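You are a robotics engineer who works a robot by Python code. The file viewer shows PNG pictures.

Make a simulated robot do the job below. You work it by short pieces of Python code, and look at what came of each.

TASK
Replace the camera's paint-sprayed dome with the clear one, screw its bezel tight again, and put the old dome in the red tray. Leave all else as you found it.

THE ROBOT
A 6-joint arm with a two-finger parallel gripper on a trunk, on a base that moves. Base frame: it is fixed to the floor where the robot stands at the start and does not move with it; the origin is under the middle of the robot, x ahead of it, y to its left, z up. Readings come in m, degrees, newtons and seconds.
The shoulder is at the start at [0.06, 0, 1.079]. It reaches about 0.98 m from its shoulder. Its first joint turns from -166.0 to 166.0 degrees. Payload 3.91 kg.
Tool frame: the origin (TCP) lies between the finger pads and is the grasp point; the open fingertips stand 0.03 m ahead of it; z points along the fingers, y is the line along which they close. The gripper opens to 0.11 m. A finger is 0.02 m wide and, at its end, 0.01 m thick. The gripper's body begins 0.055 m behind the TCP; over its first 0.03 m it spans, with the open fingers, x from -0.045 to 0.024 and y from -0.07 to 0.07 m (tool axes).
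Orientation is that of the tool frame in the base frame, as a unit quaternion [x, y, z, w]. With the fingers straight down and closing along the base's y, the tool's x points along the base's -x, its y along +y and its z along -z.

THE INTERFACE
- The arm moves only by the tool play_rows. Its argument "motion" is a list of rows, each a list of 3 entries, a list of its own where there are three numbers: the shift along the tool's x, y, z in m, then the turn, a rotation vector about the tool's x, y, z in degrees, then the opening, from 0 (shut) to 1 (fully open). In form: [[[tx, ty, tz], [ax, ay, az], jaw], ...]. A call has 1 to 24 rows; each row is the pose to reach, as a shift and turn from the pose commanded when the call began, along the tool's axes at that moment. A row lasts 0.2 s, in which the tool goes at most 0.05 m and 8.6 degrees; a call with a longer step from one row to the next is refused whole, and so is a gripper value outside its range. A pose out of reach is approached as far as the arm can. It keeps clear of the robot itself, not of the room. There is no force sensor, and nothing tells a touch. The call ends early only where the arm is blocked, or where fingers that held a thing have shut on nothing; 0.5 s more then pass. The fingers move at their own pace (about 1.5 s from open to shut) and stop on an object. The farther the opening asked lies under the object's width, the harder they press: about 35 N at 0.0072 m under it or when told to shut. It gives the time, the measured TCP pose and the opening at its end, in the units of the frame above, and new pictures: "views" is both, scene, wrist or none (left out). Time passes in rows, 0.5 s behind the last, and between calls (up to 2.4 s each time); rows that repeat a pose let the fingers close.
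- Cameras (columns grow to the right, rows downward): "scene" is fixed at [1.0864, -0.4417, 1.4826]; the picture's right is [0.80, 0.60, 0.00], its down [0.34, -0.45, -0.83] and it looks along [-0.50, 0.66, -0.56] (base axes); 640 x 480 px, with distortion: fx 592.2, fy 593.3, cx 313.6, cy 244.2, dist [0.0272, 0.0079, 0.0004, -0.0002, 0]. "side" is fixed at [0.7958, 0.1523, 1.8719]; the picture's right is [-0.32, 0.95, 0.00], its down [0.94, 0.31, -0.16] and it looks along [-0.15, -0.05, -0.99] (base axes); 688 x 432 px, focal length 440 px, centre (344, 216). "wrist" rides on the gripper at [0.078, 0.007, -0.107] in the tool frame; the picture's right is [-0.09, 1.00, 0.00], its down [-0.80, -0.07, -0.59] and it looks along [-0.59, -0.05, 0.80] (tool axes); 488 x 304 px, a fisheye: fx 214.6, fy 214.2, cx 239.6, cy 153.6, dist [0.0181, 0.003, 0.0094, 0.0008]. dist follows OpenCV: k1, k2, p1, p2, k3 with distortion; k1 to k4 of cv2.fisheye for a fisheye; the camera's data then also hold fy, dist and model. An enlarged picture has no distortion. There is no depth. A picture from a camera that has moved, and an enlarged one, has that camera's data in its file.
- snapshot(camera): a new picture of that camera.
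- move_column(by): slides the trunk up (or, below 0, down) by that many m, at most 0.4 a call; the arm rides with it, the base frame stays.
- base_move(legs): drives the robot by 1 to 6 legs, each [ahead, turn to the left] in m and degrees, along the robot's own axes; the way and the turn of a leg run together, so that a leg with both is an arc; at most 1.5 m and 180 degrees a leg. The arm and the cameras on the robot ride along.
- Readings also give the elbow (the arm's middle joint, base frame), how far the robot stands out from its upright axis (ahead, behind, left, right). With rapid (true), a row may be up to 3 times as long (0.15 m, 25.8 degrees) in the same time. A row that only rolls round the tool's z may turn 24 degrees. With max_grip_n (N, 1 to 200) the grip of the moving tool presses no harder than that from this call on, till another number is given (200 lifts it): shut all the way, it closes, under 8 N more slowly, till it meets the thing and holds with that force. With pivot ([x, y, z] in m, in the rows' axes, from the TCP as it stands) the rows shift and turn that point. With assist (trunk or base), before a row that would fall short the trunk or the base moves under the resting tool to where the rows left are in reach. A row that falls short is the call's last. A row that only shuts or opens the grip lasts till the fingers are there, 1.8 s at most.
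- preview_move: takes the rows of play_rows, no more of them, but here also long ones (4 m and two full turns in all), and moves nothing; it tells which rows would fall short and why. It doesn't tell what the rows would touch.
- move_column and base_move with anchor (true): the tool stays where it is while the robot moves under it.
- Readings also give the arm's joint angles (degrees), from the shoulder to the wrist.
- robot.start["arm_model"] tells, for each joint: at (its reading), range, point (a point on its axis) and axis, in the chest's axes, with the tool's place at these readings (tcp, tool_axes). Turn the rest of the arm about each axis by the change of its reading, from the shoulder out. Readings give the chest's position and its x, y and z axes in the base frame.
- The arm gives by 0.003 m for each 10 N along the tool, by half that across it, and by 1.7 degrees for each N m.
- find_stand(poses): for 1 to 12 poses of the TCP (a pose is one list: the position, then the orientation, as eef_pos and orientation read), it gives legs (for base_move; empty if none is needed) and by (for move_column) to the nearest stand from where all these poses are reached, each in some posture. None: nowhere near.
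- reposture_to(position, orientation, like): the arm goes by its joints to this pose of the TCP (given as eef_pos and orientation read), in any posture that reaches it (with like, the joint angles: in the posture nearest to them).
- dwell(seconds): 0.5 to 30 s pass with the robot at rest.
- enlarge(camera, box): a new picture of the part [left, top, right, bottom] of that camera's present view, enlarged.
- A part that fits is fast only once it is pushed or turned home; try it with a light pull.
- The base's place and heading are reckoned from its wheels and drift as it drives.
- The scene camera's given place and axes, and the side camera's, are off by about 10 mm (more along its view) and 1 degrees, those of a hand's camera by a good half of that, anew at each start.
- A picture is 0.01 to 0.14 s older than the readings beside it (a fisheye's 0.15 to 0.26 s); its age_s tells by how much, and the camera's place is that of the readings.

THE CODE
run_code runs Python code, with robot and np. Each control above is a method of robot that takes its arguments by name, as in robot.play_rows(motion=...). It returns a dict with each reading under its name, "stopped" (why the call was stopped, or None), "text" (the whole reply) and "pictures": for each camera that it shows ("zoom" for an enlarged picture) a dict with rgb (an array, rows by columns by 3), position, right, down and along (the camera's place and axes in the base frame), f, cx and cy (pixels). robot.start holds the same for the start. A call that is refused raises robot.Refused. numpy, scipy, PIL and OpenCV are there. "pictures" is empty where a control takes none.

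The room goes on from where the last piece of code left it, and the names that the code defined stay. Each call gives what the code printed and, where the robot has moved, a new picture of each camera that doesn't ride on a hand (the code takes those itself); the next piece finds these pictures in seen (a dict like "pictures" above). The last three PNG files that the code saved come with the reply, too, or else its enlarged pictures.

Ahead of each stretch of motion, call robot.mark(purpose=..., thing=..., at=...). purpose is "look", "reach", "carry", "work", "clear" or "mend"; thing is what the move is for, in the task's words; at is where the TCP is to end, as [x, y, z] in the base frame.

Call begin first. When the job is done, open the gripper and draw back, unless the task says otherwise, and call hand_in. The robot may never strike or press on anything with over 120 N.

Request:
begin()

```text
The code runs in /workdir/runs/start0.
t: 0.0
eef_pos: [0.4113, -0.0718, 1.1464]
orientation: [0.0, 1.0, 0.0, 0.0]
width: 0.1099
joint angles: [11.5, -4.1, 0.0, 120.1, 0.0, 63.9, -11.5]
elbow: [0.068, -0.0023, 1.4795]
trunk travel left (down, up): [-0.504, 0.106]
robot x, y, heading: [0.0007, -0.0022, -0.2]
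stands out: [0.459, 0.26, 0.28, 0.263]
chest position: [-0.0005, -0.0003, 1.0787]
chest axes: [[1.0, 0.0, 0.0], [0.0, 1.0, 0.0], [0.0, 0.0, 1.0]]
at 0 s; pictures: scene, side
```

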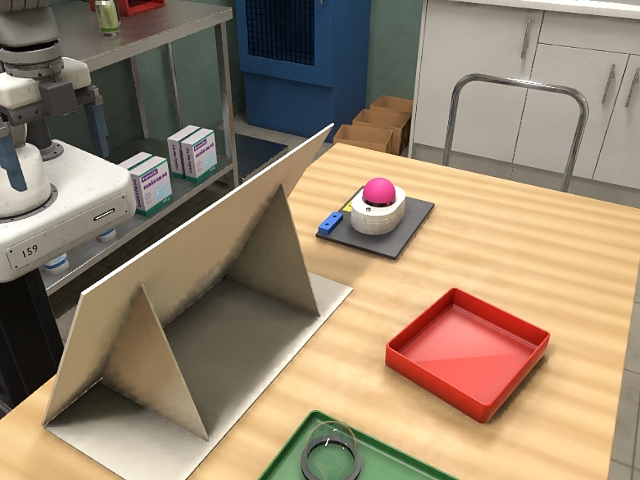

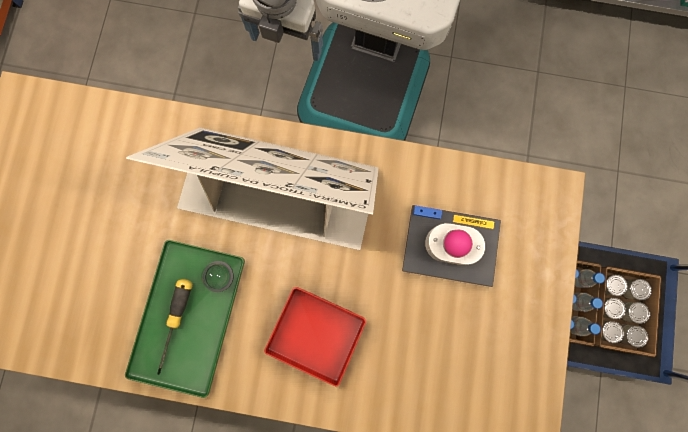

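```python
print(robot.start.keys())
print(robot.start['text'])
print(robot.start['arm_model'])
from PIL import Image
def save(p,name):
    Image.fromarray(p['rgb']).save(name)
r=robot.enlarge(camera='side',box=[395,190,515,295]); z=r['pictures']['zoom']; print({k:(v if k!='rgb' else v.shape) for k,v in z.items()}); save(z,'a.png')
r=robot.enlarge(camera='side',box=[120,115,390,225]); save(r['pictures']['zoom'],'b.png')
r=robot.enlarge(camera='scene',box=[310,160,440,265]); save(r['pictures']['zoom'],'c.png')
```

```text
dict_keys(['stopped', 'text', 't', 'eef_pos', 'orientation', 'width', 'joint angles', 'elbow', 'trunk travel left (down, up)', 'robot x, y, heading', 'stands out', 'chest position', 'chest axes', 'pictures', 'arm_model'])
t: 0.0
eef_pos: [0.4113, -0.0718, 1.1464]
orientation: [0.0, 1.0, 0.0, 0.0]
width: 0.1099
joint angles: [11.5, -4.1, 0.0, 120.1, 0.0, 63.9, -11.5]
elbow: [0.068, -0.0023, 1.4795]
trunk travel left (down, up): [-0.504, 0.106]
robot x, y, heading: [0.0007, -0.0022, -0.2]
stands out: [0.459, 0.26, 0.28, 0.263]
chest position: [-0.0005, -0.0003, 1.0787]
chest axes: [[1.0, 0.0, 0.0], [0.0, 1.0, 0.0], [0.0, 0.0, 1.0]]
{'at': [11.51, -4.06, 0.0, 120.12, 0.0, 63.95, -11.52], 'range': [[-164.0, 164.0], [-84.0, 118.0], [0.0, 0.0], [2.0, 147.0], [-164.0, 164.0], [-115.0, 115.0], [-172.0, 172.0]], 'point': [[0.06, 0.0, -0.1598], [0.06, 0.0, 0.0002], [0.0516, 0.0017, 0.1199], [0.0691, -0.0019, 0.4018], [0.1896, -0.0264, 0.3838], [0.4111, -0.0716, 0.2733], [0.4111, -0.0716, 0.2033]], 'axis': [[0.0, 0.0, -1.0], [0.1996, 0.9799, 0.0], [0.0, 0.0, 0.0], [0.1996, 0.9799, 0.0], [0.8803, -0.1793, -0.4392], [0.1996, 0.9799, 0.0], [0.0, 0.0, -1.0]], 'slides': [False, False, False, False, False, False, False], 'tcp': [0.4111, -0.0716, 0.0683], 'tool_axes': [[-1.0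, -0.0001, 0.0], [-0.0001, 1.0, 0.0], [0.0, 0.0, -1.0]]}
{'position': array([0.7958, 0.1523, 1.8719]), 'right': array([-0.319 ,  0.9478,  0.    ]), 'down': array([ 0.9356,  0.3149, -0.1598]), 'along': array([-0.1515, -0.051 , -0.9871]), 'f': 1809.5, 'cx': -112.7, 'cy': 107.0, 'age_s': 0.102, 'rgb': (432, 688, 3)}
at 0 s; pictures: a.png, b.png, c.png
```

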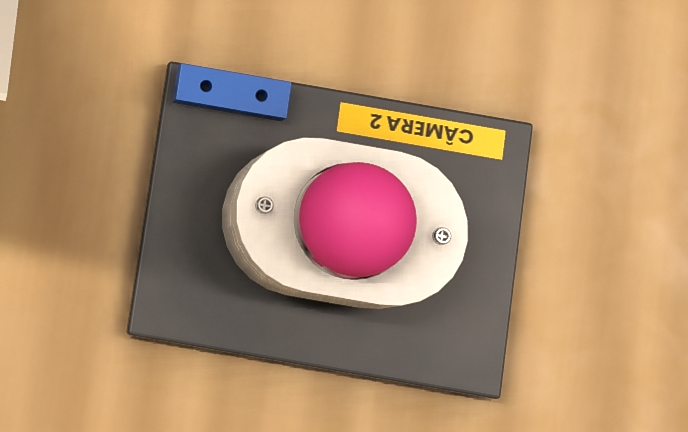

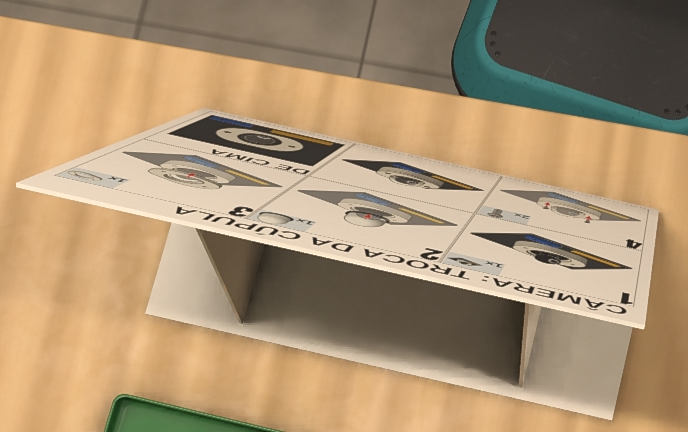

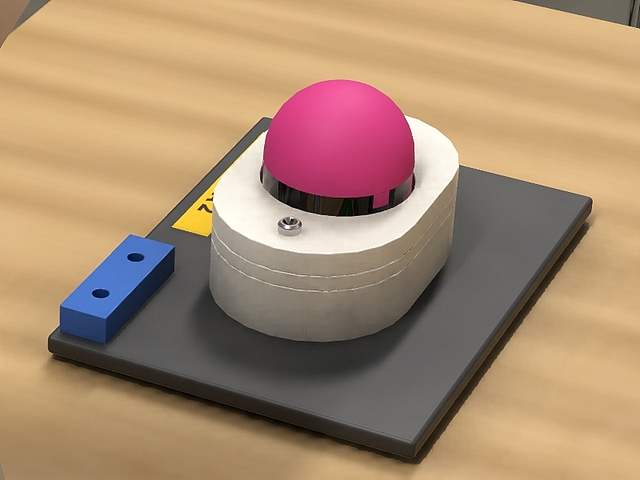

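```python
r=robot.snapshot(camera='wrist'); z=r['pictures']['wrist']; print({k:(v if k!='rgb' else v.shape) for k,v in z.items()}); save(z,'a.png')
r=robot.enlarge(camera='side',box=[115,235,255,400]); save(r['pictures']['zoom'],'b.png')
r=robot.enlarge(camera='scene',box=[270,400,390,480]); save(r['pictures']['zoom'],'c.png')
```

```text
{'position': array([ 0.333 , -0.0653,  1.2526]), 'right': array([ 8.740e-02,  9.961e-01, -3.000e-04]), 'down': array([ 0.8011, -0.07  ,  0.5945]), 'along': array([ 0.5922, -0.0522, -0.8041]), 'f': 214.6, 'cx': 239.6, 'cy': 153.6, 'fy': 214.2, 'dist': array([0.0181, 0.003 , 0.0094, 0.0008]), 'model': 'fisheye', 'age_s': 0.231, 'rgb': (304, 488, 3)}
at 0 s; pictures: a.png, b.png, c.png
```

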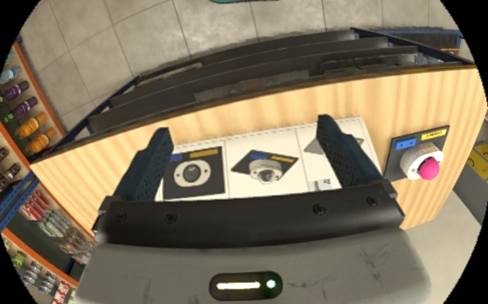

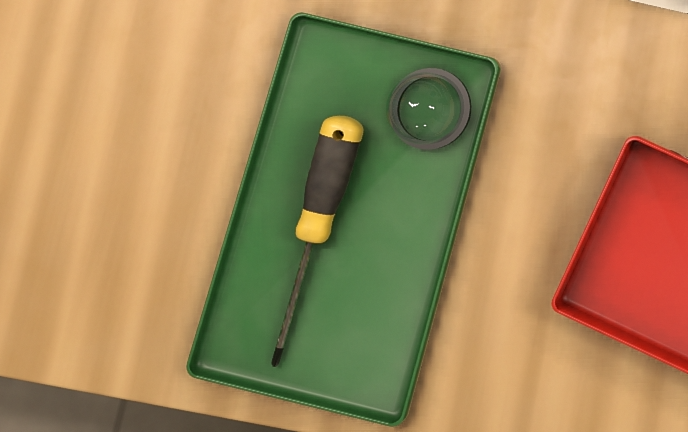

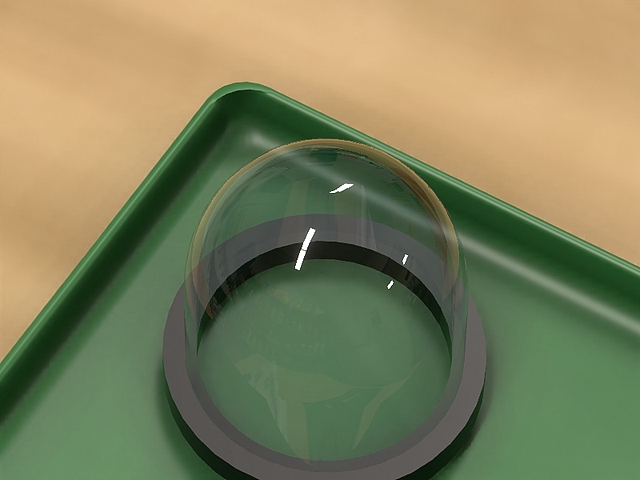

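```python
import cv2
side=robot.start['pictures']['side']; scene=robot.start['pictures']['scene']
def cam(p): return {k:v for k,v in p.items() if k!='rgb'}
print(cam(side),cam(scene))
def mosaic(camera,box,S=6):
    # ideal pinhole mosaic at S x
    W,H={'side':(688,432),'scene':(640,480),'wrist':(488,304)}[camera]
    tw,th=W/S,H/S
    l,t,rr,b=box
    out=None
    xs=np.arange(l,rr,tw*0.9); ys=np.arange(t,b,th*0.9)
    for y in ys:
        for x in xs:
            x0=min(x,W-tw); y0=min(y,H-th)
            z=robot.enlarge(camera=camera,box=[float(x0),float(y0),float(x0+tw),float(y0+th)])['pictures']['zoom']
            if out is None:
                base={'side':side,'scene':scene}[camera]
                F=base['f']*S; CX=(base['cx']-l)*S; CY=(base['cy']-t)*S
                out=np.zeros((int((b-t)*S),int((rr-l)*S),3),np.uint8)
                K=np.array([[F,0,CX],[0,F,CY],[0,0,1]]); R0=np.array([base['right'],base['down'],base['along']])
            Kz=np.array([[z['f'],0,z['cx']],[0,z['f'],z['cy']],[0,0,1]]); Rz=np.array([z['right'],z['down'],z['along']])
            Hh=K@R0@np.linalg.inv(Rz)@np.linalg.inv(Kz)
            w=cv2.warpPerspective(z['rgb'],Hh,out.shape[1::-1]); m=cv2.warpPerspective(np.full(z['rgb'].shape[:2],255,np.uint8),Hh,out.shape[1::-1])
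            out[m==255]=w[m==255]
    return dict(rgb=out,position=base['position'],right=base['right'],down=base['down'],along=base['along'],f=F,cx=CX,cy=CY)
m=mosaic('side',[120,120,385,220])
save(m,'a.png'); print(m['rgb'].shape)
def z2m(u,v): # b.png earlier
    pass
src=np.float32([[372.8,213.2],[126.6,157.3],[201.5,127.5],[378.2,168.2]]); src=(src-[120,120])*6
dst=np.float32([[0,0],[1500,0],[1500,1000],[0,1000]])
Hh=cv2.getPerspectiveTransform(np.float32(src),dst)
Image.fromarray(cv2.warpPerspective(m['rgb'],Hh,(1500,1000),flags=cv2.INTER_CUBIC)).save('b.png')
```

```text
{'position': array([0.7958, 0.1523, 1.8719]), 'right': array([-0.319 ,  0.9478,  0.    ]), 'down': array([ 0.9356,  0.3149, -0.1598]), 'along': array([-0.1515, -0.051 , -0.9871]), 'f': 439.8, 'cx': 344.0, 'cy': 216.0, 'age_s': 0.102} {'position': array([ 1.0864, -0.4417,  1.4826]), 'right': array([0.7982, 0.6024, 0.    ]), 'down': array([ 0.3402, -0.4508, -0.8253]), 'along': array([-0.4971,  0.6588, -0.5647]), 'f': 592.2, 'cx': 313.6, 'cy': 244.2, 'fy': 593.3, 'dist': array([ 0.0272,  0.0079,  0.0004, -0.0002,  0.    ]), 'model': 'radial', 'age_s': 0.058}
(600, 1590, 3)
at 0 s; pictures: a.png, b.png
```

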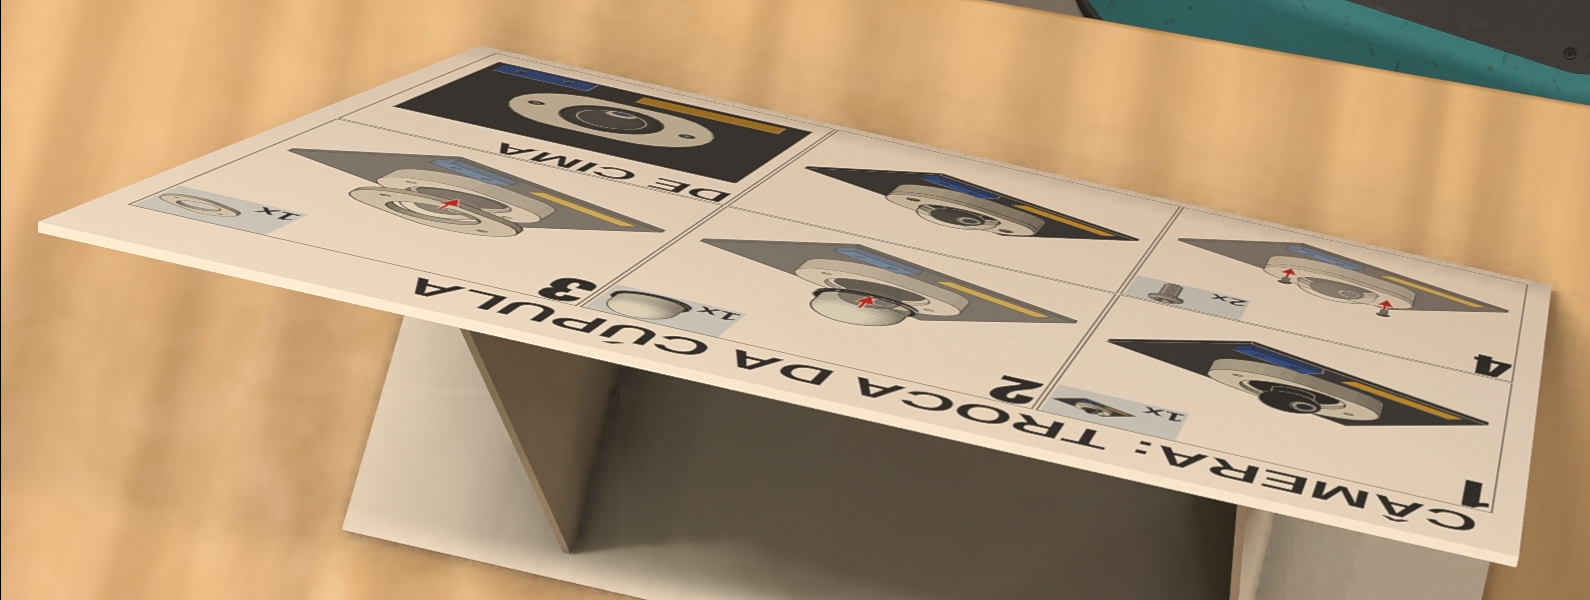

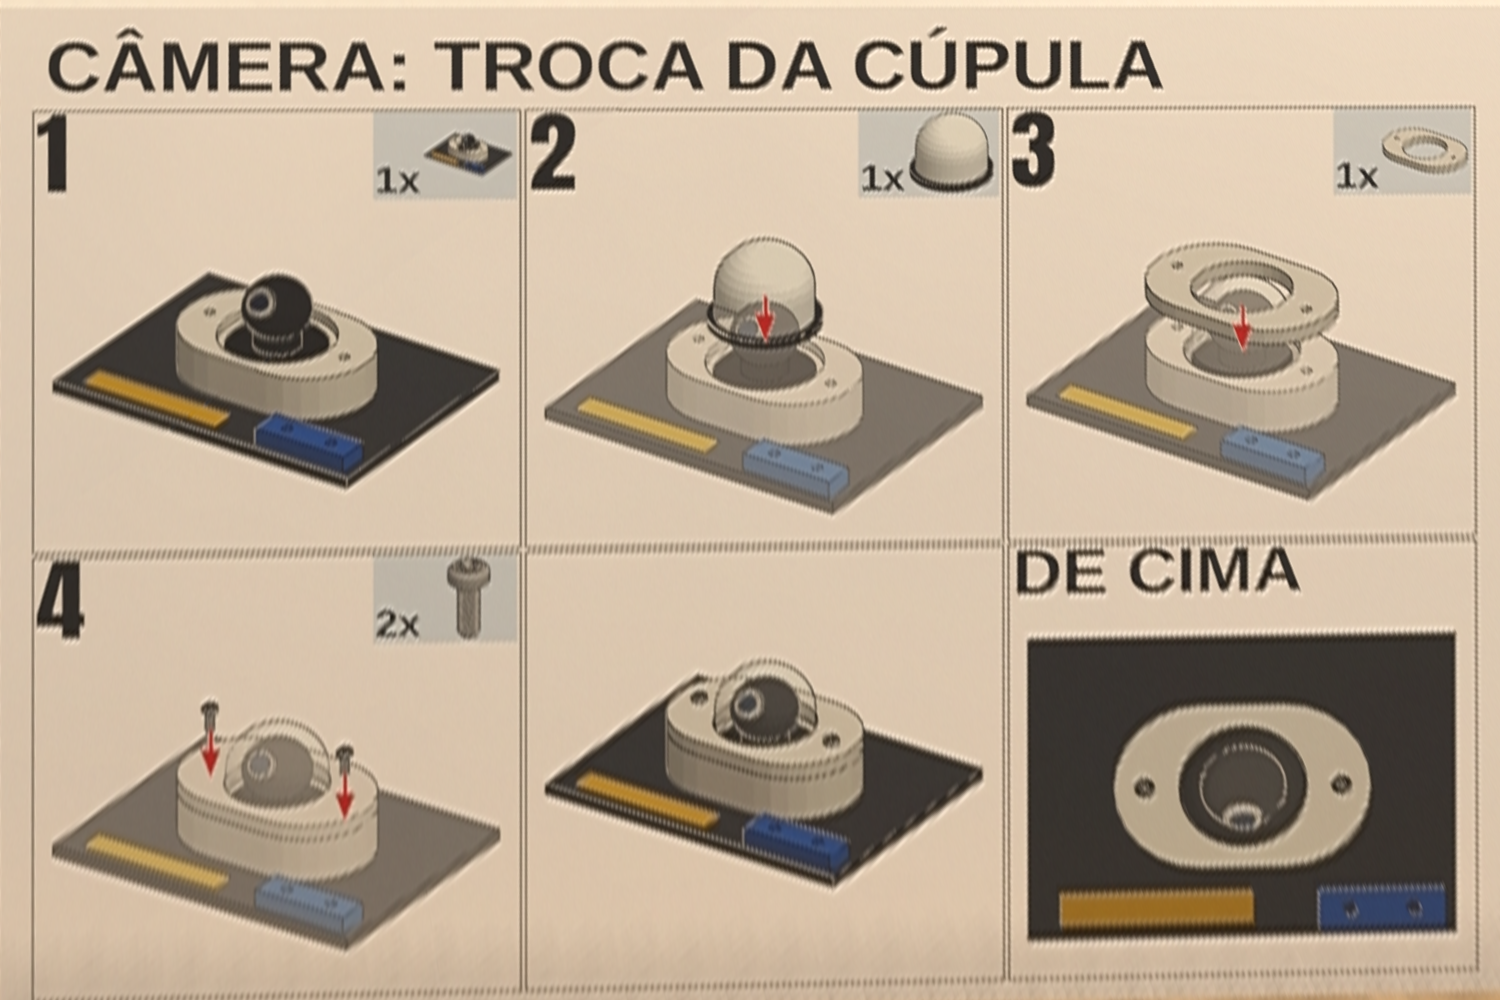

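```python
def zoom(camera,cx,cy,S=6):
    W,H={'side':(688,432),'scene':(640,480),'wrist':(488,304)}[camera]
    tw,th=W/S,H/S
    x0=float(np.clip(cx-tw/2,0,W-tw)); y0=float(np.clip(cy-th/2,0,H-th))
    return robot.enlarge(camera=camera,box=[x0,y0,x0+tw,y0+th])['pictures']['zoom']
M_side=mosaic('side',[0,60,600,432],S=6)
M_scene=mosaic('scene',[20,100,640,480],S=6)
save(M_side,'M_side0.png'); save(M_scene,'M_scene0.png')
def crop(p,box,k=1):
    l,t,r_,b=[int(v) for v in box]
    q=dict(p); q['rgb']=cv2.resize(p['rgb'][t:b,l:r_],None,fx=k,fy=k,interpolation=cv2.INTER_CUBIC)
    q['f']=p['f']*k; q['cx']=(p['cx']-l)*k; q['cy']=(p['cy']-t)*k
    return q
c1=crop(M_side,[395*6,135*6,510*6,235*6],2); save(c1,'a.png')
c2=crop(M_scene,[290*6,65*6,420*6,165*6],2); save(c2,'b.png')
c3=crop(M_side,[115*6,175*6,255*6,340*6],1); save(c3,'c.png')
```

```text
at 0 s; pictures: a.png, b.png, c.png
```

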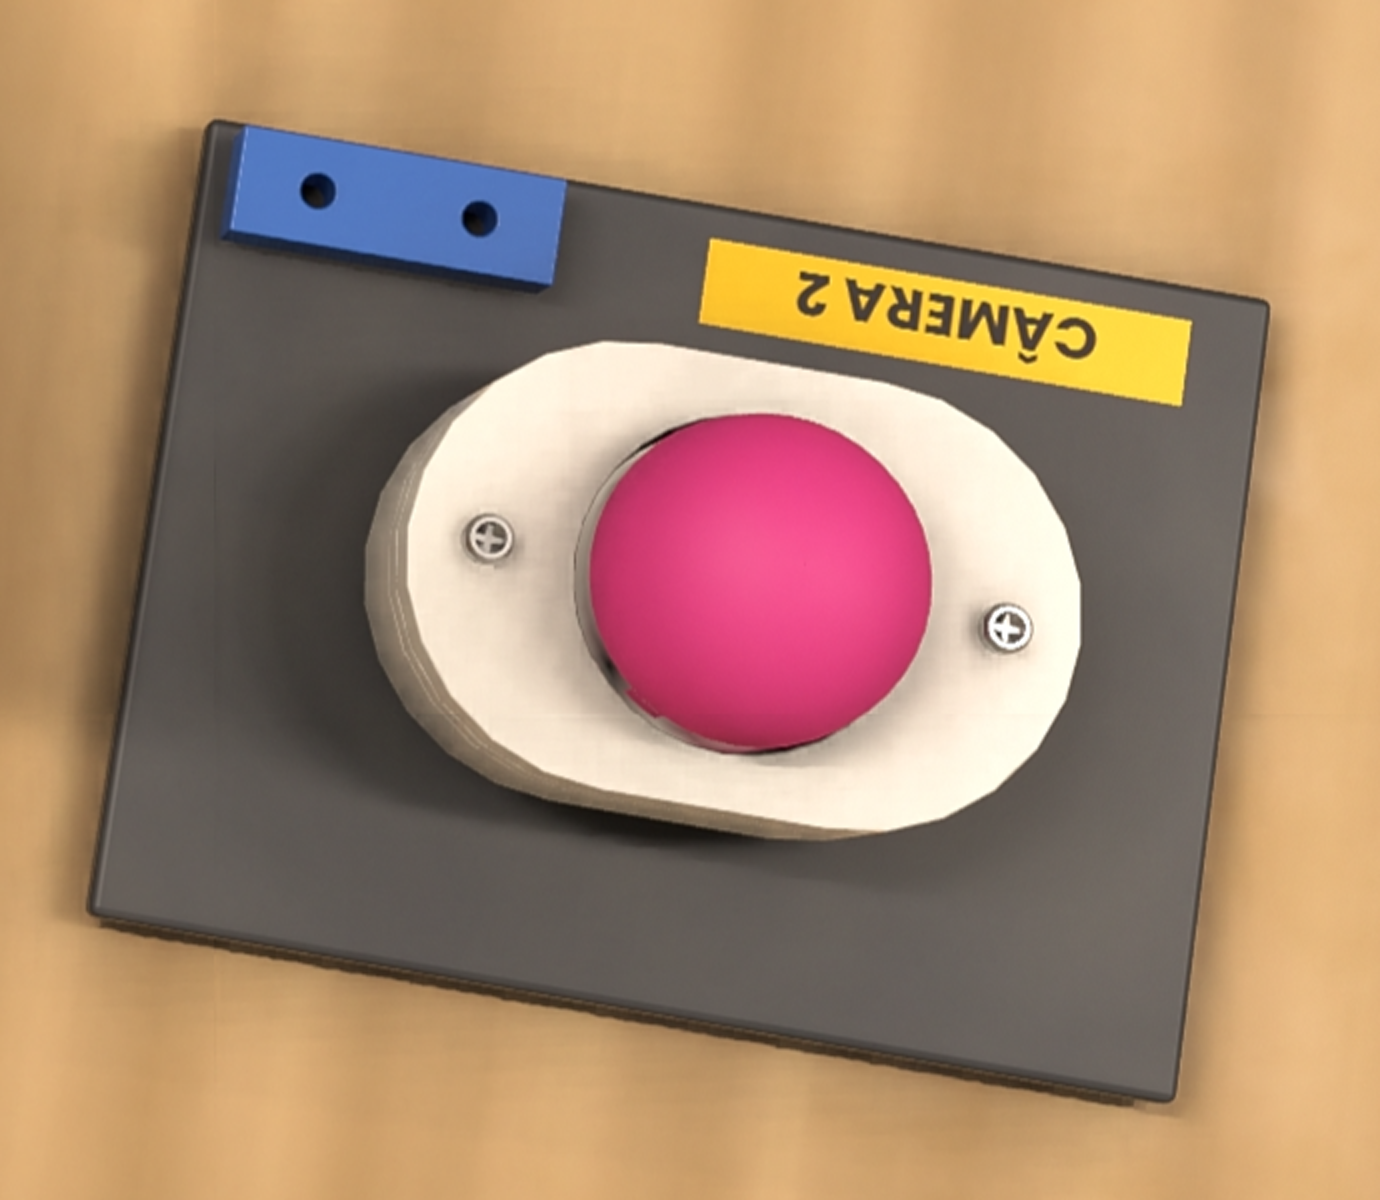

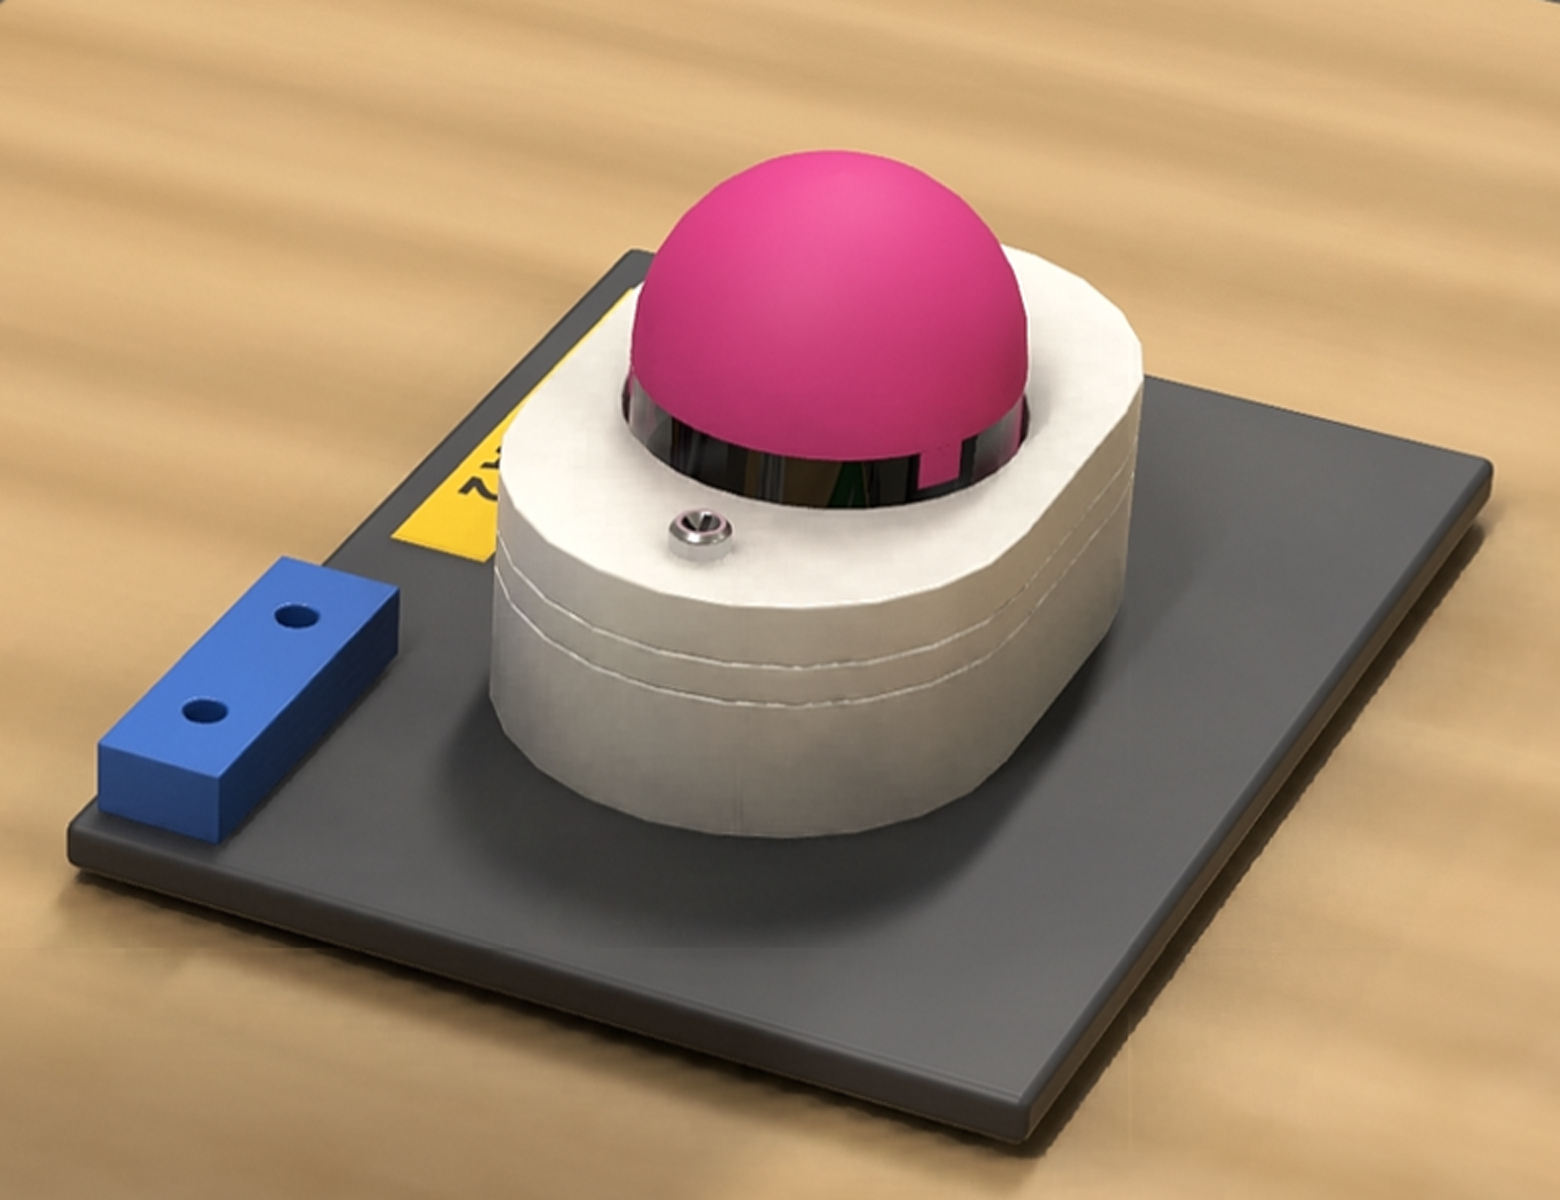

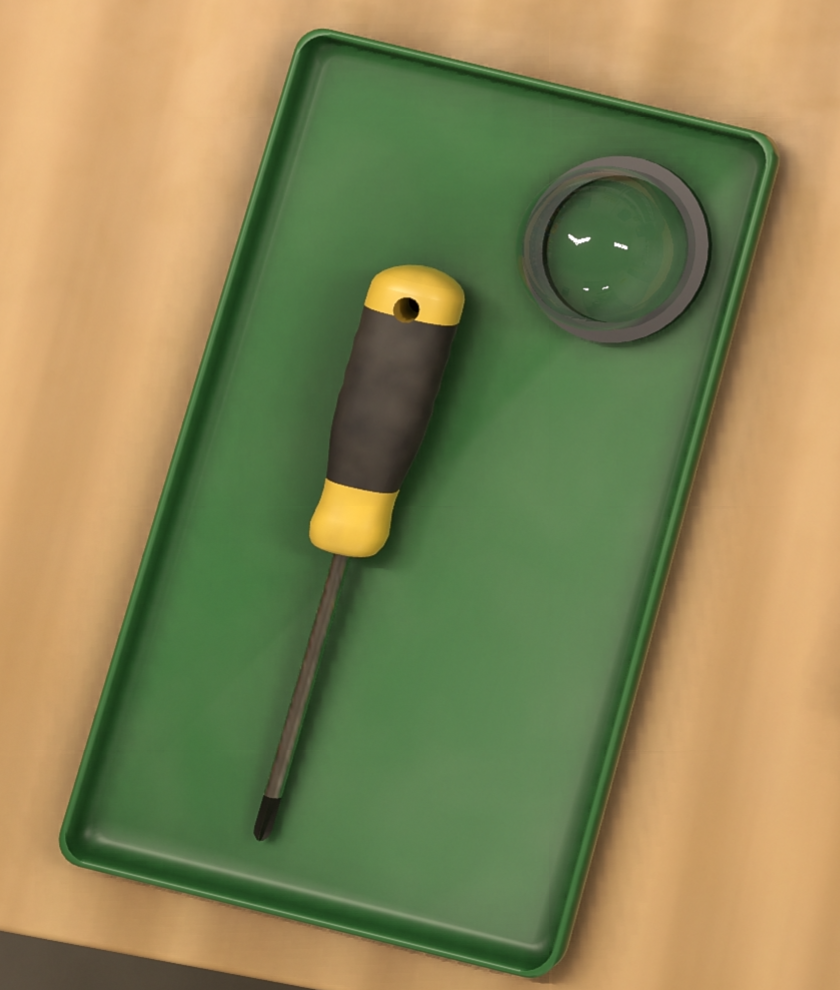

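```python
np.set_printoptions(precision=4,suppress=True,linewidth=160)
from scipy.spatial.transform import Rotation as Rot, Slerp
from scipy.optimize import least_squares
def Rc(p):
    R=np.array([p['right'],p['down'],p['along']],float).T
    u,s,vt=np.linalg.svd(R); return u@vt
def nrm(p,uv): return np.array([(uv[0]-p['cx'])/p['f'],(uv[1]-p['cy'])/p['f'],1.0])
def ray(p,uv):
    d=Rc(p)@nrm(p,uv); return np.array(p['position'],float),d/np.linalg.norm(d)
def tri(rays):
    A=sum(np.eye(3)-np.outer(d,d) for o,d in rays); b=sum((np.eye(3)-np.outer(d,d))@o for o,d in rays)
    x=np.linalg.solve(A,b); return x,[round(float(np.linalg.norm(np.cross(x-o,d))),4) for o,d in rays]
def onz(p,uv,z):
    o,d=ray(p,uv); return o+d*(z-o[2])/d[2]
def proj(p,X):
    c=Rc(p).T@(np.array(X)-p['position']); return np.array([p['f']*c[0]/c[2]+p['cx'],p['f']*c[1]/c[2]+p['cy']])
pairs={'screwA':((490.5,537),(701.5,521.5)),'h1':((318,190.5),(204.5,710.5)),'h2':((479.5,219),(297,615.5)),
'b1':((246,125),(98,743)),'b2':((567,182),(286,556)),'b3':((552,285),(399,587)),'b4':((232,229),(219,778)),
'lab1':((710,238),(390,539)),'pl_a':((208,119),(66,823)),'pl_b':((1271,301),(632,249)),'pl_c':((1175,1103),(1494,459)),'pl_d':((89,913),(1026,1108))}
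for k,(a,b) in pairs.items(): print(k,*tri([ray(c1,a),ray(c2,b)]))
Image.fromarray(cv2.resize(M_side['rgb'],None,fx=0.5,fy=0.5,interpolation=cv2.INTER_AREA)).save('a.png')
Image.fromarray(cv2.resize(M_scene['rgb'],None,fx=0.5,fy=0.5,interpolation=cv2.INTER_AREA)).save('b.png')
```

```text
screwA [0.6429 0.301  0.9672] [0.0007, 0.0007]
h1 [0.5876 0.2587 0.9359] [0.0006, 0.0006]
h2 [0.5833 0.2877 0.936 ] [0.0007, 0.0007]
b1 [0.5802 0.243  0.9357] [0.0006, 0.0006]
b2 [0.5718 0.3008 0.9357] [0.0005, 0.0005]
b3 [0.5906 0.3035 0.9359] [0.0007, 0.0007]
b4 [0.5992 0.2462 0.9355] [0.0006, 0.0006]
lab1 [0.5706 0.3303 0.924 ] [0.0006, 0.0006]
pl_a [0.5789 0.2371 0.9245] [0.0005, 0.0005]
pl_b [0.5491 0.4305 0.9231] [0.0005, 0.0005]
pl_c [0.6937 0.452  0.9247] [0.0005, 0.0005]
pl_d [0.7234 0.2598 0.924 ] [0.0003, 0.0003]
at 0 s; pictures: a.png, b.png
```

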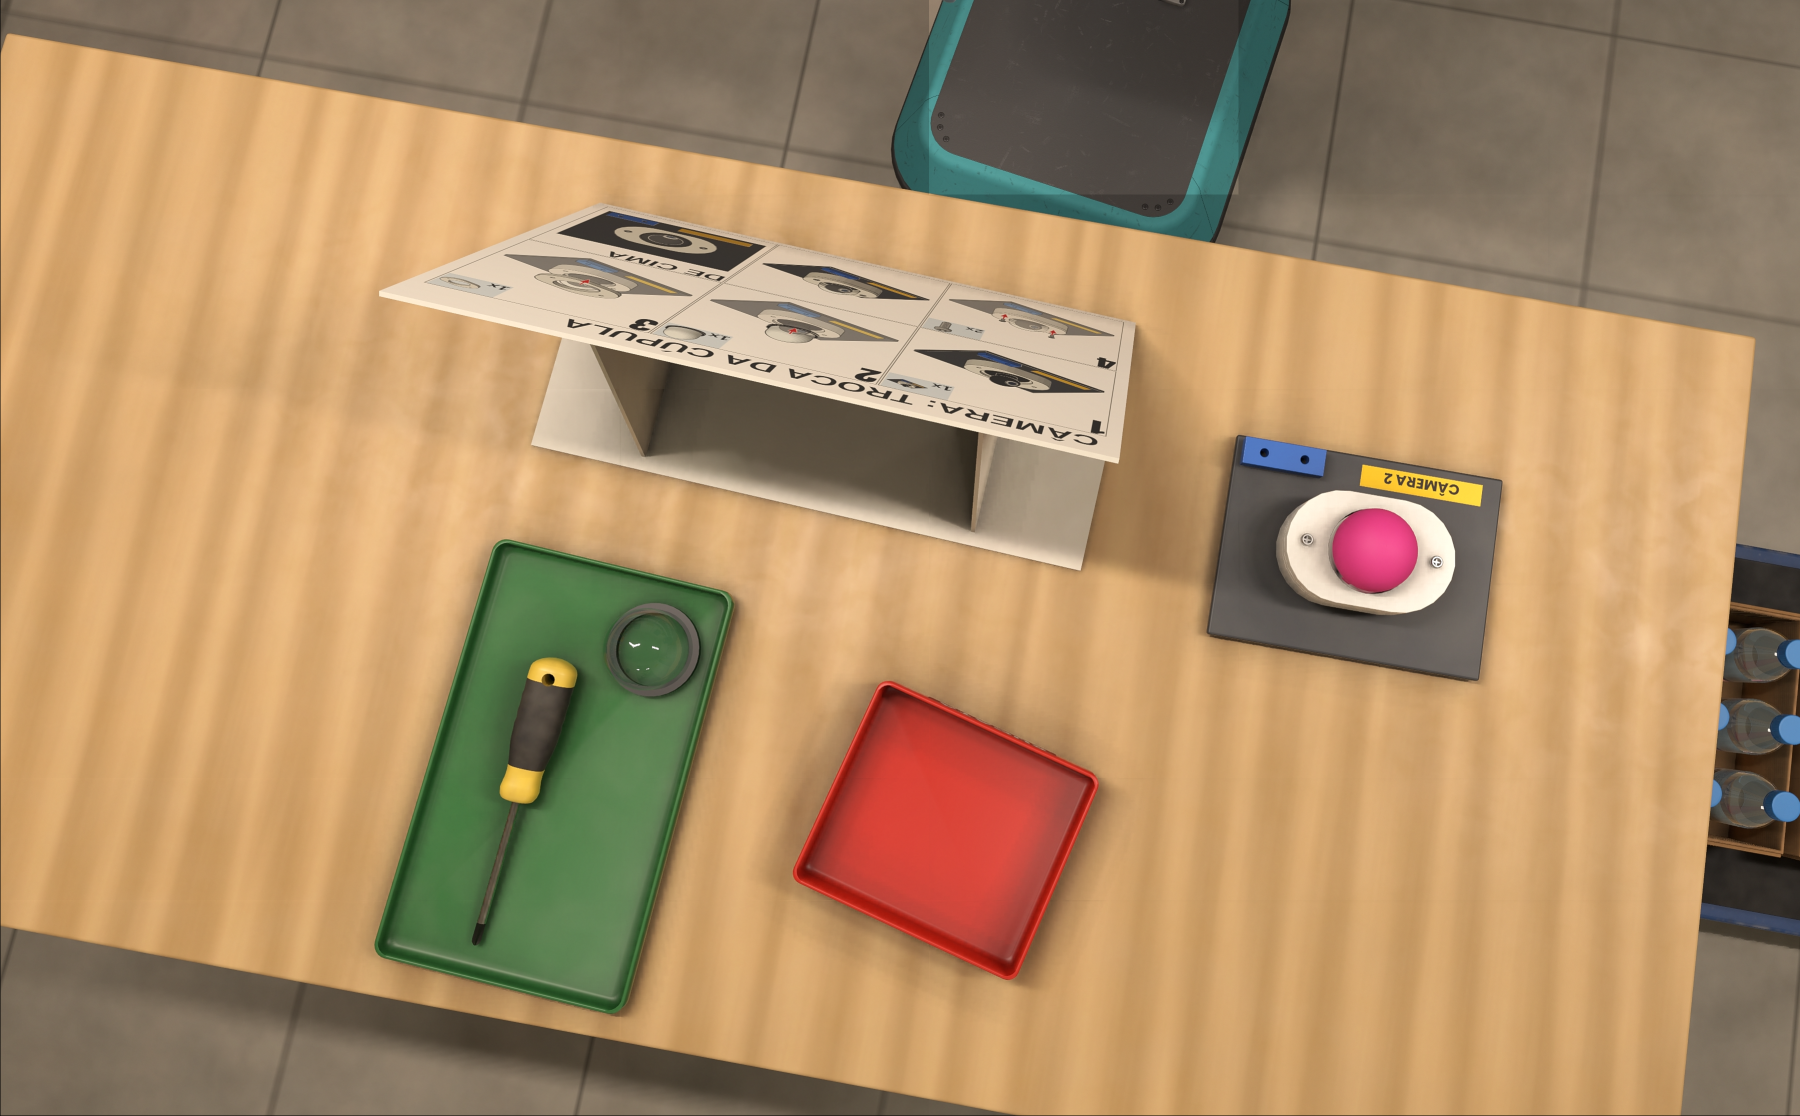

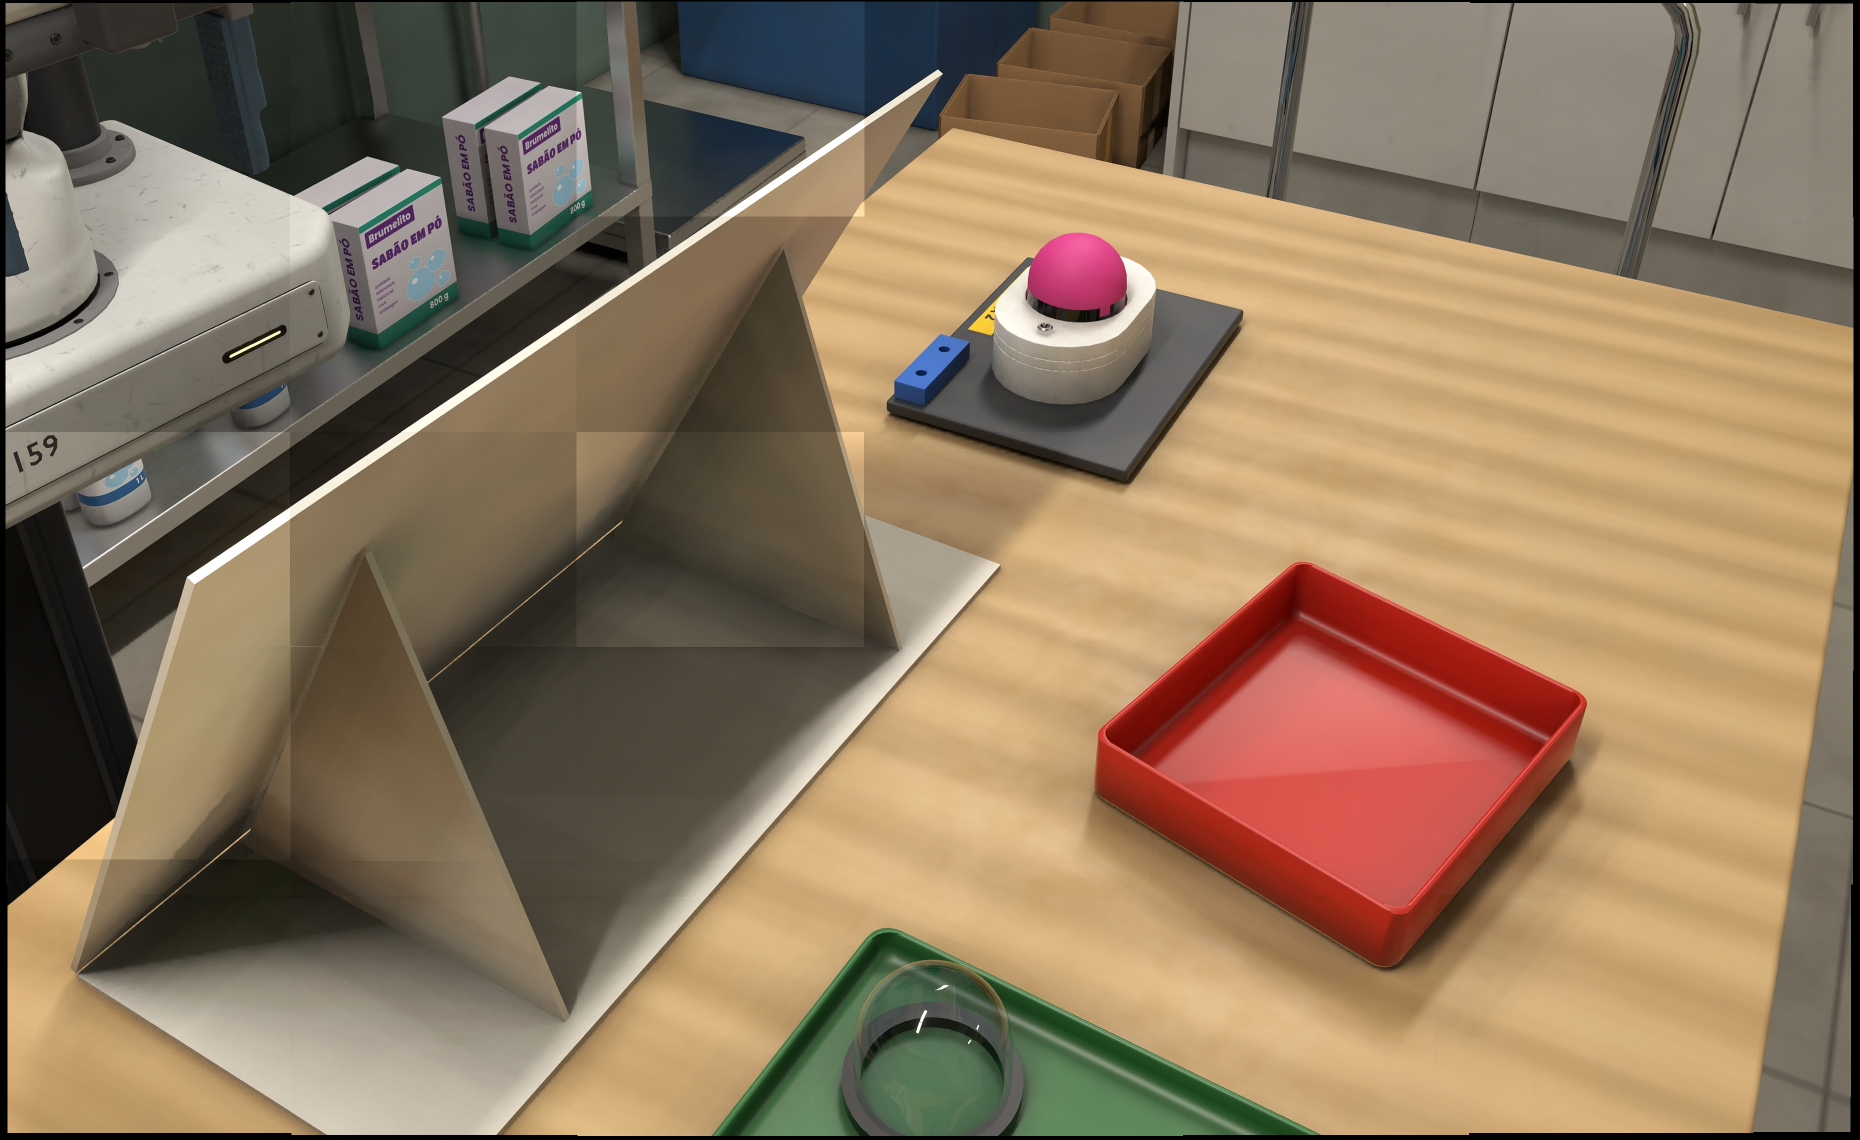

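```python
def scaled(p,k):
    q=cam(p); q['f']=p['f']*k; q['cx']=p['cx']*k; q['cy']=p['cy']*k; return q
hs=scaled(M_side,.5); hc=scaled(M_scene,.5)
pairs2={'bd_topR':((379,296),(194,584)),'bd_topL':((1119,462),(943,74)),'bd_baseL':((1081,570),(1000,565)),'stL':((977,531),(901,649)),'stR':((644,456),(565,1021)),
'tab':((1755,338),(950,128)),'red1':((886,684),(1100,732)),'red2':((1096,779),(1303,563)),'red3':((1014,977),(1584,700)),'red4':((795,875),(1398,911)),'gr':((731,597),(885,930)),'bd_botR':((601,204),(71,968))}
for k,(a,b) in pairs2.items(): print(k,*tri([ray(hs,a),ray(hc,b)]))
zt=0.912
for k,uv,z in [('tabNear',(8,34),zt),('tabFar',(0,926),zt),('tabFar2',(1010,1113),zt),('tabL',(1682,1110),zt),('g1',(498,541),zt+.015),('g2',(376,952),zt+.015),('g3',(622,1011),zt+.015),('bdbase',(531,445),zt),('redc',(945,830),zt+.04)]: print(k,onz(hs,uv,z))
for k,uv,z in [('butt',(420,265),zt+.021),('hole',(406,309),zt+.037),('neck',(341,556),zt+.021),('tip',(258,840),zt+.021),('w1',(335,400),zt+.021),('w2',(429,422),zt+.021),('dome',(616,249),zt+.008),('domeL',(524,249),zt+.008),('domeR',(709,249),zt+.008)]: print(k,onz(c3,uv,z))
print('B',onz(c1,(1008.5,627),0.967))
g=mosaic('scene',[0,0,160,220],S=5); save(g,'a.png')
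g=mosaic('side',[220,0,470,140],S=5); save(g,'b.png')
z=robot.enlarge(camera='wrist',box=[90,100,400,260])['pictures']['zoom']; save(z,'c.png'); print(cam(z))
```

```text
bd_topR [ 0.7115 -0.2535  1.1749] [0.0013, 0.0013]
bd_topL [0.6692 0.1587 1.1727] [0.0015, 0.0015]
bd_baseL [0.7085 0.1603 0.9163] [0.0003, 0.0003]
stL [0.7056 0.0796 0.9149] [0.0003, 0.0003]
stR [ 0.7315 -0.17    0.9171] [0.0003, 0.0003]
tab [0.3804 0.584  0.9113] [0.0018, 0.0018]
red1 [0.8286 0.0569 0.9491] [0.001, 0.001]
red2 [0.8446 0.2149 0.9484] [0.0006, 0.0006]
red3 [0.9849 0.2032 0.9466] [0.0005, 0.0005]
red4 [0.969  0.0418 0.9488] [0.0, 0.0]
gr [ 0.8079 -0.07    0.9287] [0.0001, 0.0001]
bd_botR [ 0.5621 -0.2699  0.9201] [0.0001, 0.0001]
tabNear [ 0.5784 -0.762   0.912 ]
tabFar [ 1.185  -0.4765  0.912 ]
tabFar2 [1.0762 0.2308 0.912 ]
tabL [0.928  0.6653 0.912 ]
g1 [ 0.8237 -0.2435  0.927 ]
g2 [ 1.1123 -0.2152  0.927 ]
g3 [ 1.0944 -0.0415  0.927 ]
bdbase [ 0.7503 -0.2537  0.912 ]
redc [0.9084 0.1281 0.952 ]
butt [ 0.8871 -0.1715  0.933 ]
hole [ 0.9011 -0.165   0.949 ]
neck [ 0.9885 -0.1602  0.933 ]
tip [ 1.0848 -0.1514  0.933 ]
w1 [ 0.94   -0.1822  0.933 ]
w2 [ 0.9365 -0.1483  0.933 ]
dome [ 0.8607 -0.1117  0.92  ]
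domeL [ 0.8712 -0.1429  0.92  ]
domeR [ 0.8501 -0.0802  0.92  ]
B [0.63   0.3901 0.967 ]
{'position': array([ 0.333 , -0.0653,  1.2526]), 'right': array([ 0.0874,  0.9961, -0.0003]), 'down': array([ 0.8011, -0.07  ,  0.5945]), 'along': array([ 0.5922, -0.0522, -0.8041]), 'f': 254.6, 'cx': 231.6, 'cy': 198.4, 'age_s': 0.231}
at 0 s; pictures: a.png, b.png, c.png
```

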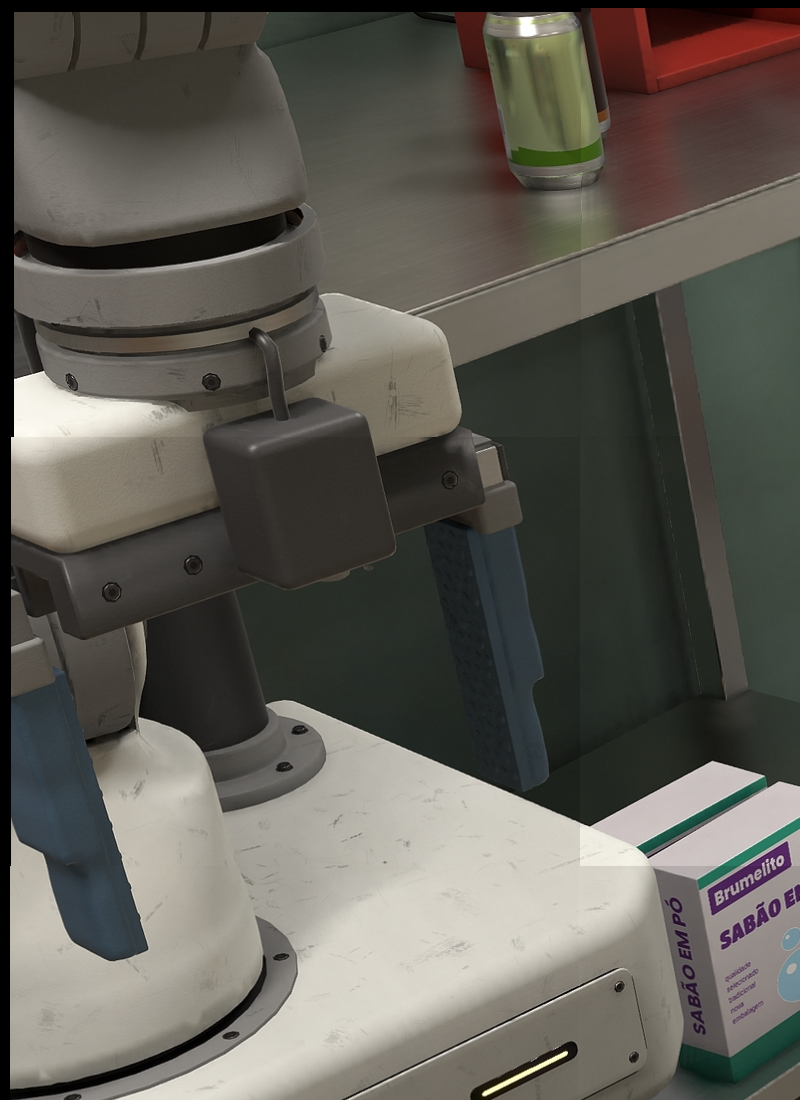

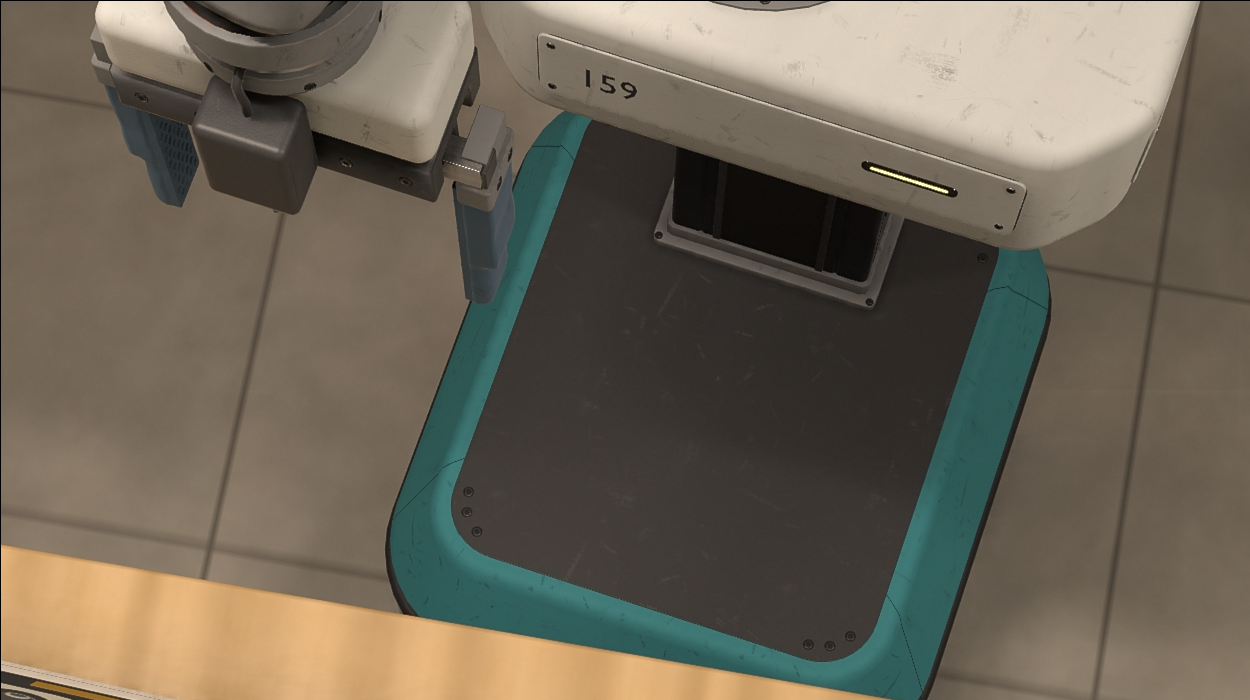

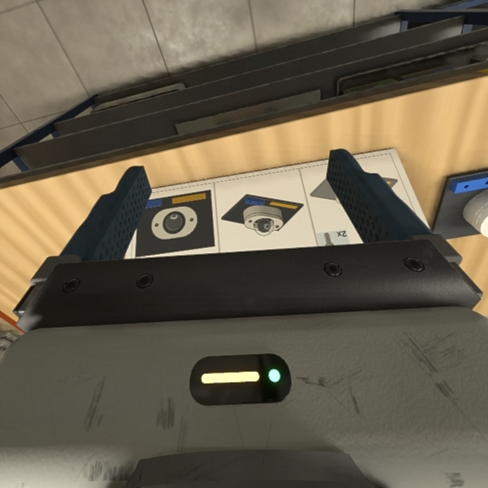

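```python
gs=g; gc=mosaic('scene',[0,0,160,220],S=5); zw0=z
P0=np.array(robot.start['eef_pos']); R0=Rot.from_quat(robot.start['orientation']).as_matrix()
for sy in (1,-1):
  for sx in (1,-1):
    X=P0+R0@np.array([sx*.01,sy*.055,.03]); print(sx,sy,proj(gc,X),proj(gs,X),proj(zw0,X))
for k,a,b in [('bolt1',(141,97),(111,592)),('bolt4',(405,181),(450,480)),('ch1',(1011,190),(619,986)),('ch2',(999,226),(634,1057))]: print(k,*tri([ray(gs,a),ray(gc,b)]))
for zz in (0.1,0.2,0.3):
    print(zz,[onz(gs,uv,zz)[:2] for uv in [(393,510),(387,560),(405,605),(930,695),(1049,300),(545,125)]])
    print('  inner',[onz(gs,uv,zz)[:2] for uv in [(455,490),(490,556),(800,657),(875,620)]])
print('table edge wrist',onz(zw0,(0,190),.912),onz(zw0,(488,77),.912))
for u in (20,250,480):
    pass
print('shelf rays',[ray(zw0,uv)[1] for uv in [(95,96),(395,12)]])
# handle profile
a=onz(c3,(420,265),.933); b=onz(c3,(258,840),.933); d=(b-a)/np.linalg.norm(b-a); n=np.cross([0,0,1],d)
S=np.arange(-.01,.21,.00015); T=np.arange(-.03,.03,.00015)
X=a+S[None,:,None]*d+T[:,None,None]*n
def projN(p,X):
    c=(X-p['position'])@Rc(p); return np.stack([p['f']*c[...,0]/c[...,2]+p['cx'],p['f']*c[...,1]/c[...,2]+p['cy']],-1)
uv=projN(M_side,X).astype(np.float32)
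Image.fromarray(cv2.remap(M_side['rgb'],uv[...,0],uv[...,1],cv2.INTER_CUBIC)).save('a.png')
print(d,np.degrees(np.arctan2(d[1],d[0])))
zw1=zoom('wrist',420,160,S=5); save(zw1,'b.png'); print(cam(zw1))
```

```text
1 1 [526.7506 783.0283] [527.0308 265.4529] [325.415  147.1905]
-1 1 [571.919  802.3482] [509.3879 313.1376] [321.2319 176.6074]
1 -1 [166.8627 935.4889] [248.0135 178.1121] [139.762 161.918]
-1 -1 [211.6215 958.7233] [229.4568 225.1454] [149.0491 189.2543]
bolt1 [ 0.4386 -0.1323  1.2196] [0.0011, 0.0011]
bolt4 [ 0.4386 -0.0416  1.2191] [0.0013, 0.0013]
ch1 [0.1786 0.1419 0.9016] [0.0001, 0.0001]
ch2 [0.1785 0.1418 0.8692] [0.0004, 0.0004]
0.1 [array([ 0.1193, -0.2795]), array([ 0.1632, -0.2693]), array([ 0.1962, -0.2414]), array([0.1303, 0.2031]), array([-0.2431,  0.1946]), array([-0.2601, -0.2726])]
  inner [array([ 0.0854, -0.2354]), array([ 0.132 , -0.1876]), array([0.1334, 0.0893]), array([0.082 , 0.1394])]
0.2 [array([ 0.1575, -0.2551]), array([ 0.1989, -0.2455]), array([ 0.23  , -0.2192]), array([0.1679, 0.2002]), array([-0.1845,  0.1922]), array([-0.2005, -0.2486])]
  inner [array([ 0.1255, -0.2135]), array([ 0.1694, -0.1684]), array([0.1708, 0.0929]), array([0.1223, 0.1401])]
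0.3 [array([ 0.1957, -0.2307]), array([ 0.2346, -0.2217]), array([ 0.2638, -0.197 ]), array([0.2054, 0.1974]), array([-0.1259,  0.1898]), array([-0.1409, -0.2246])]
  inner [array([ 0.1656, -0.1916]), array([ 0.2069, -0.1492]), array([0.2081, 0.0965]), array([0.1626, 0.1408])]
table edge wrist [ 0.5341 -0.4608  0.912 ] [0.4264 0.2429 0.912 ]
shelf rays [array([ 0.1853, -0.4639, -0.8663]), array([ 0.0443,  0.4574, -0.8881])]
[0.9948 0.1015 0.    ] 5.823182929328367
{'position': array([ 0.333 , -0.0653,  1.2526]), 'right': array([ 0.0874,  0.9961, -0.0003]), 'down': array([ 0.8011, -0.07  ,  0.5945]), 'along': array([ 0.5922, -0.0522, -0.8041]), 'f': 488.6, 'cx': -340.7, 'cy': 220.4, 'age_s': 0.231}
at 0 s; pictures: a.png, b.png
```

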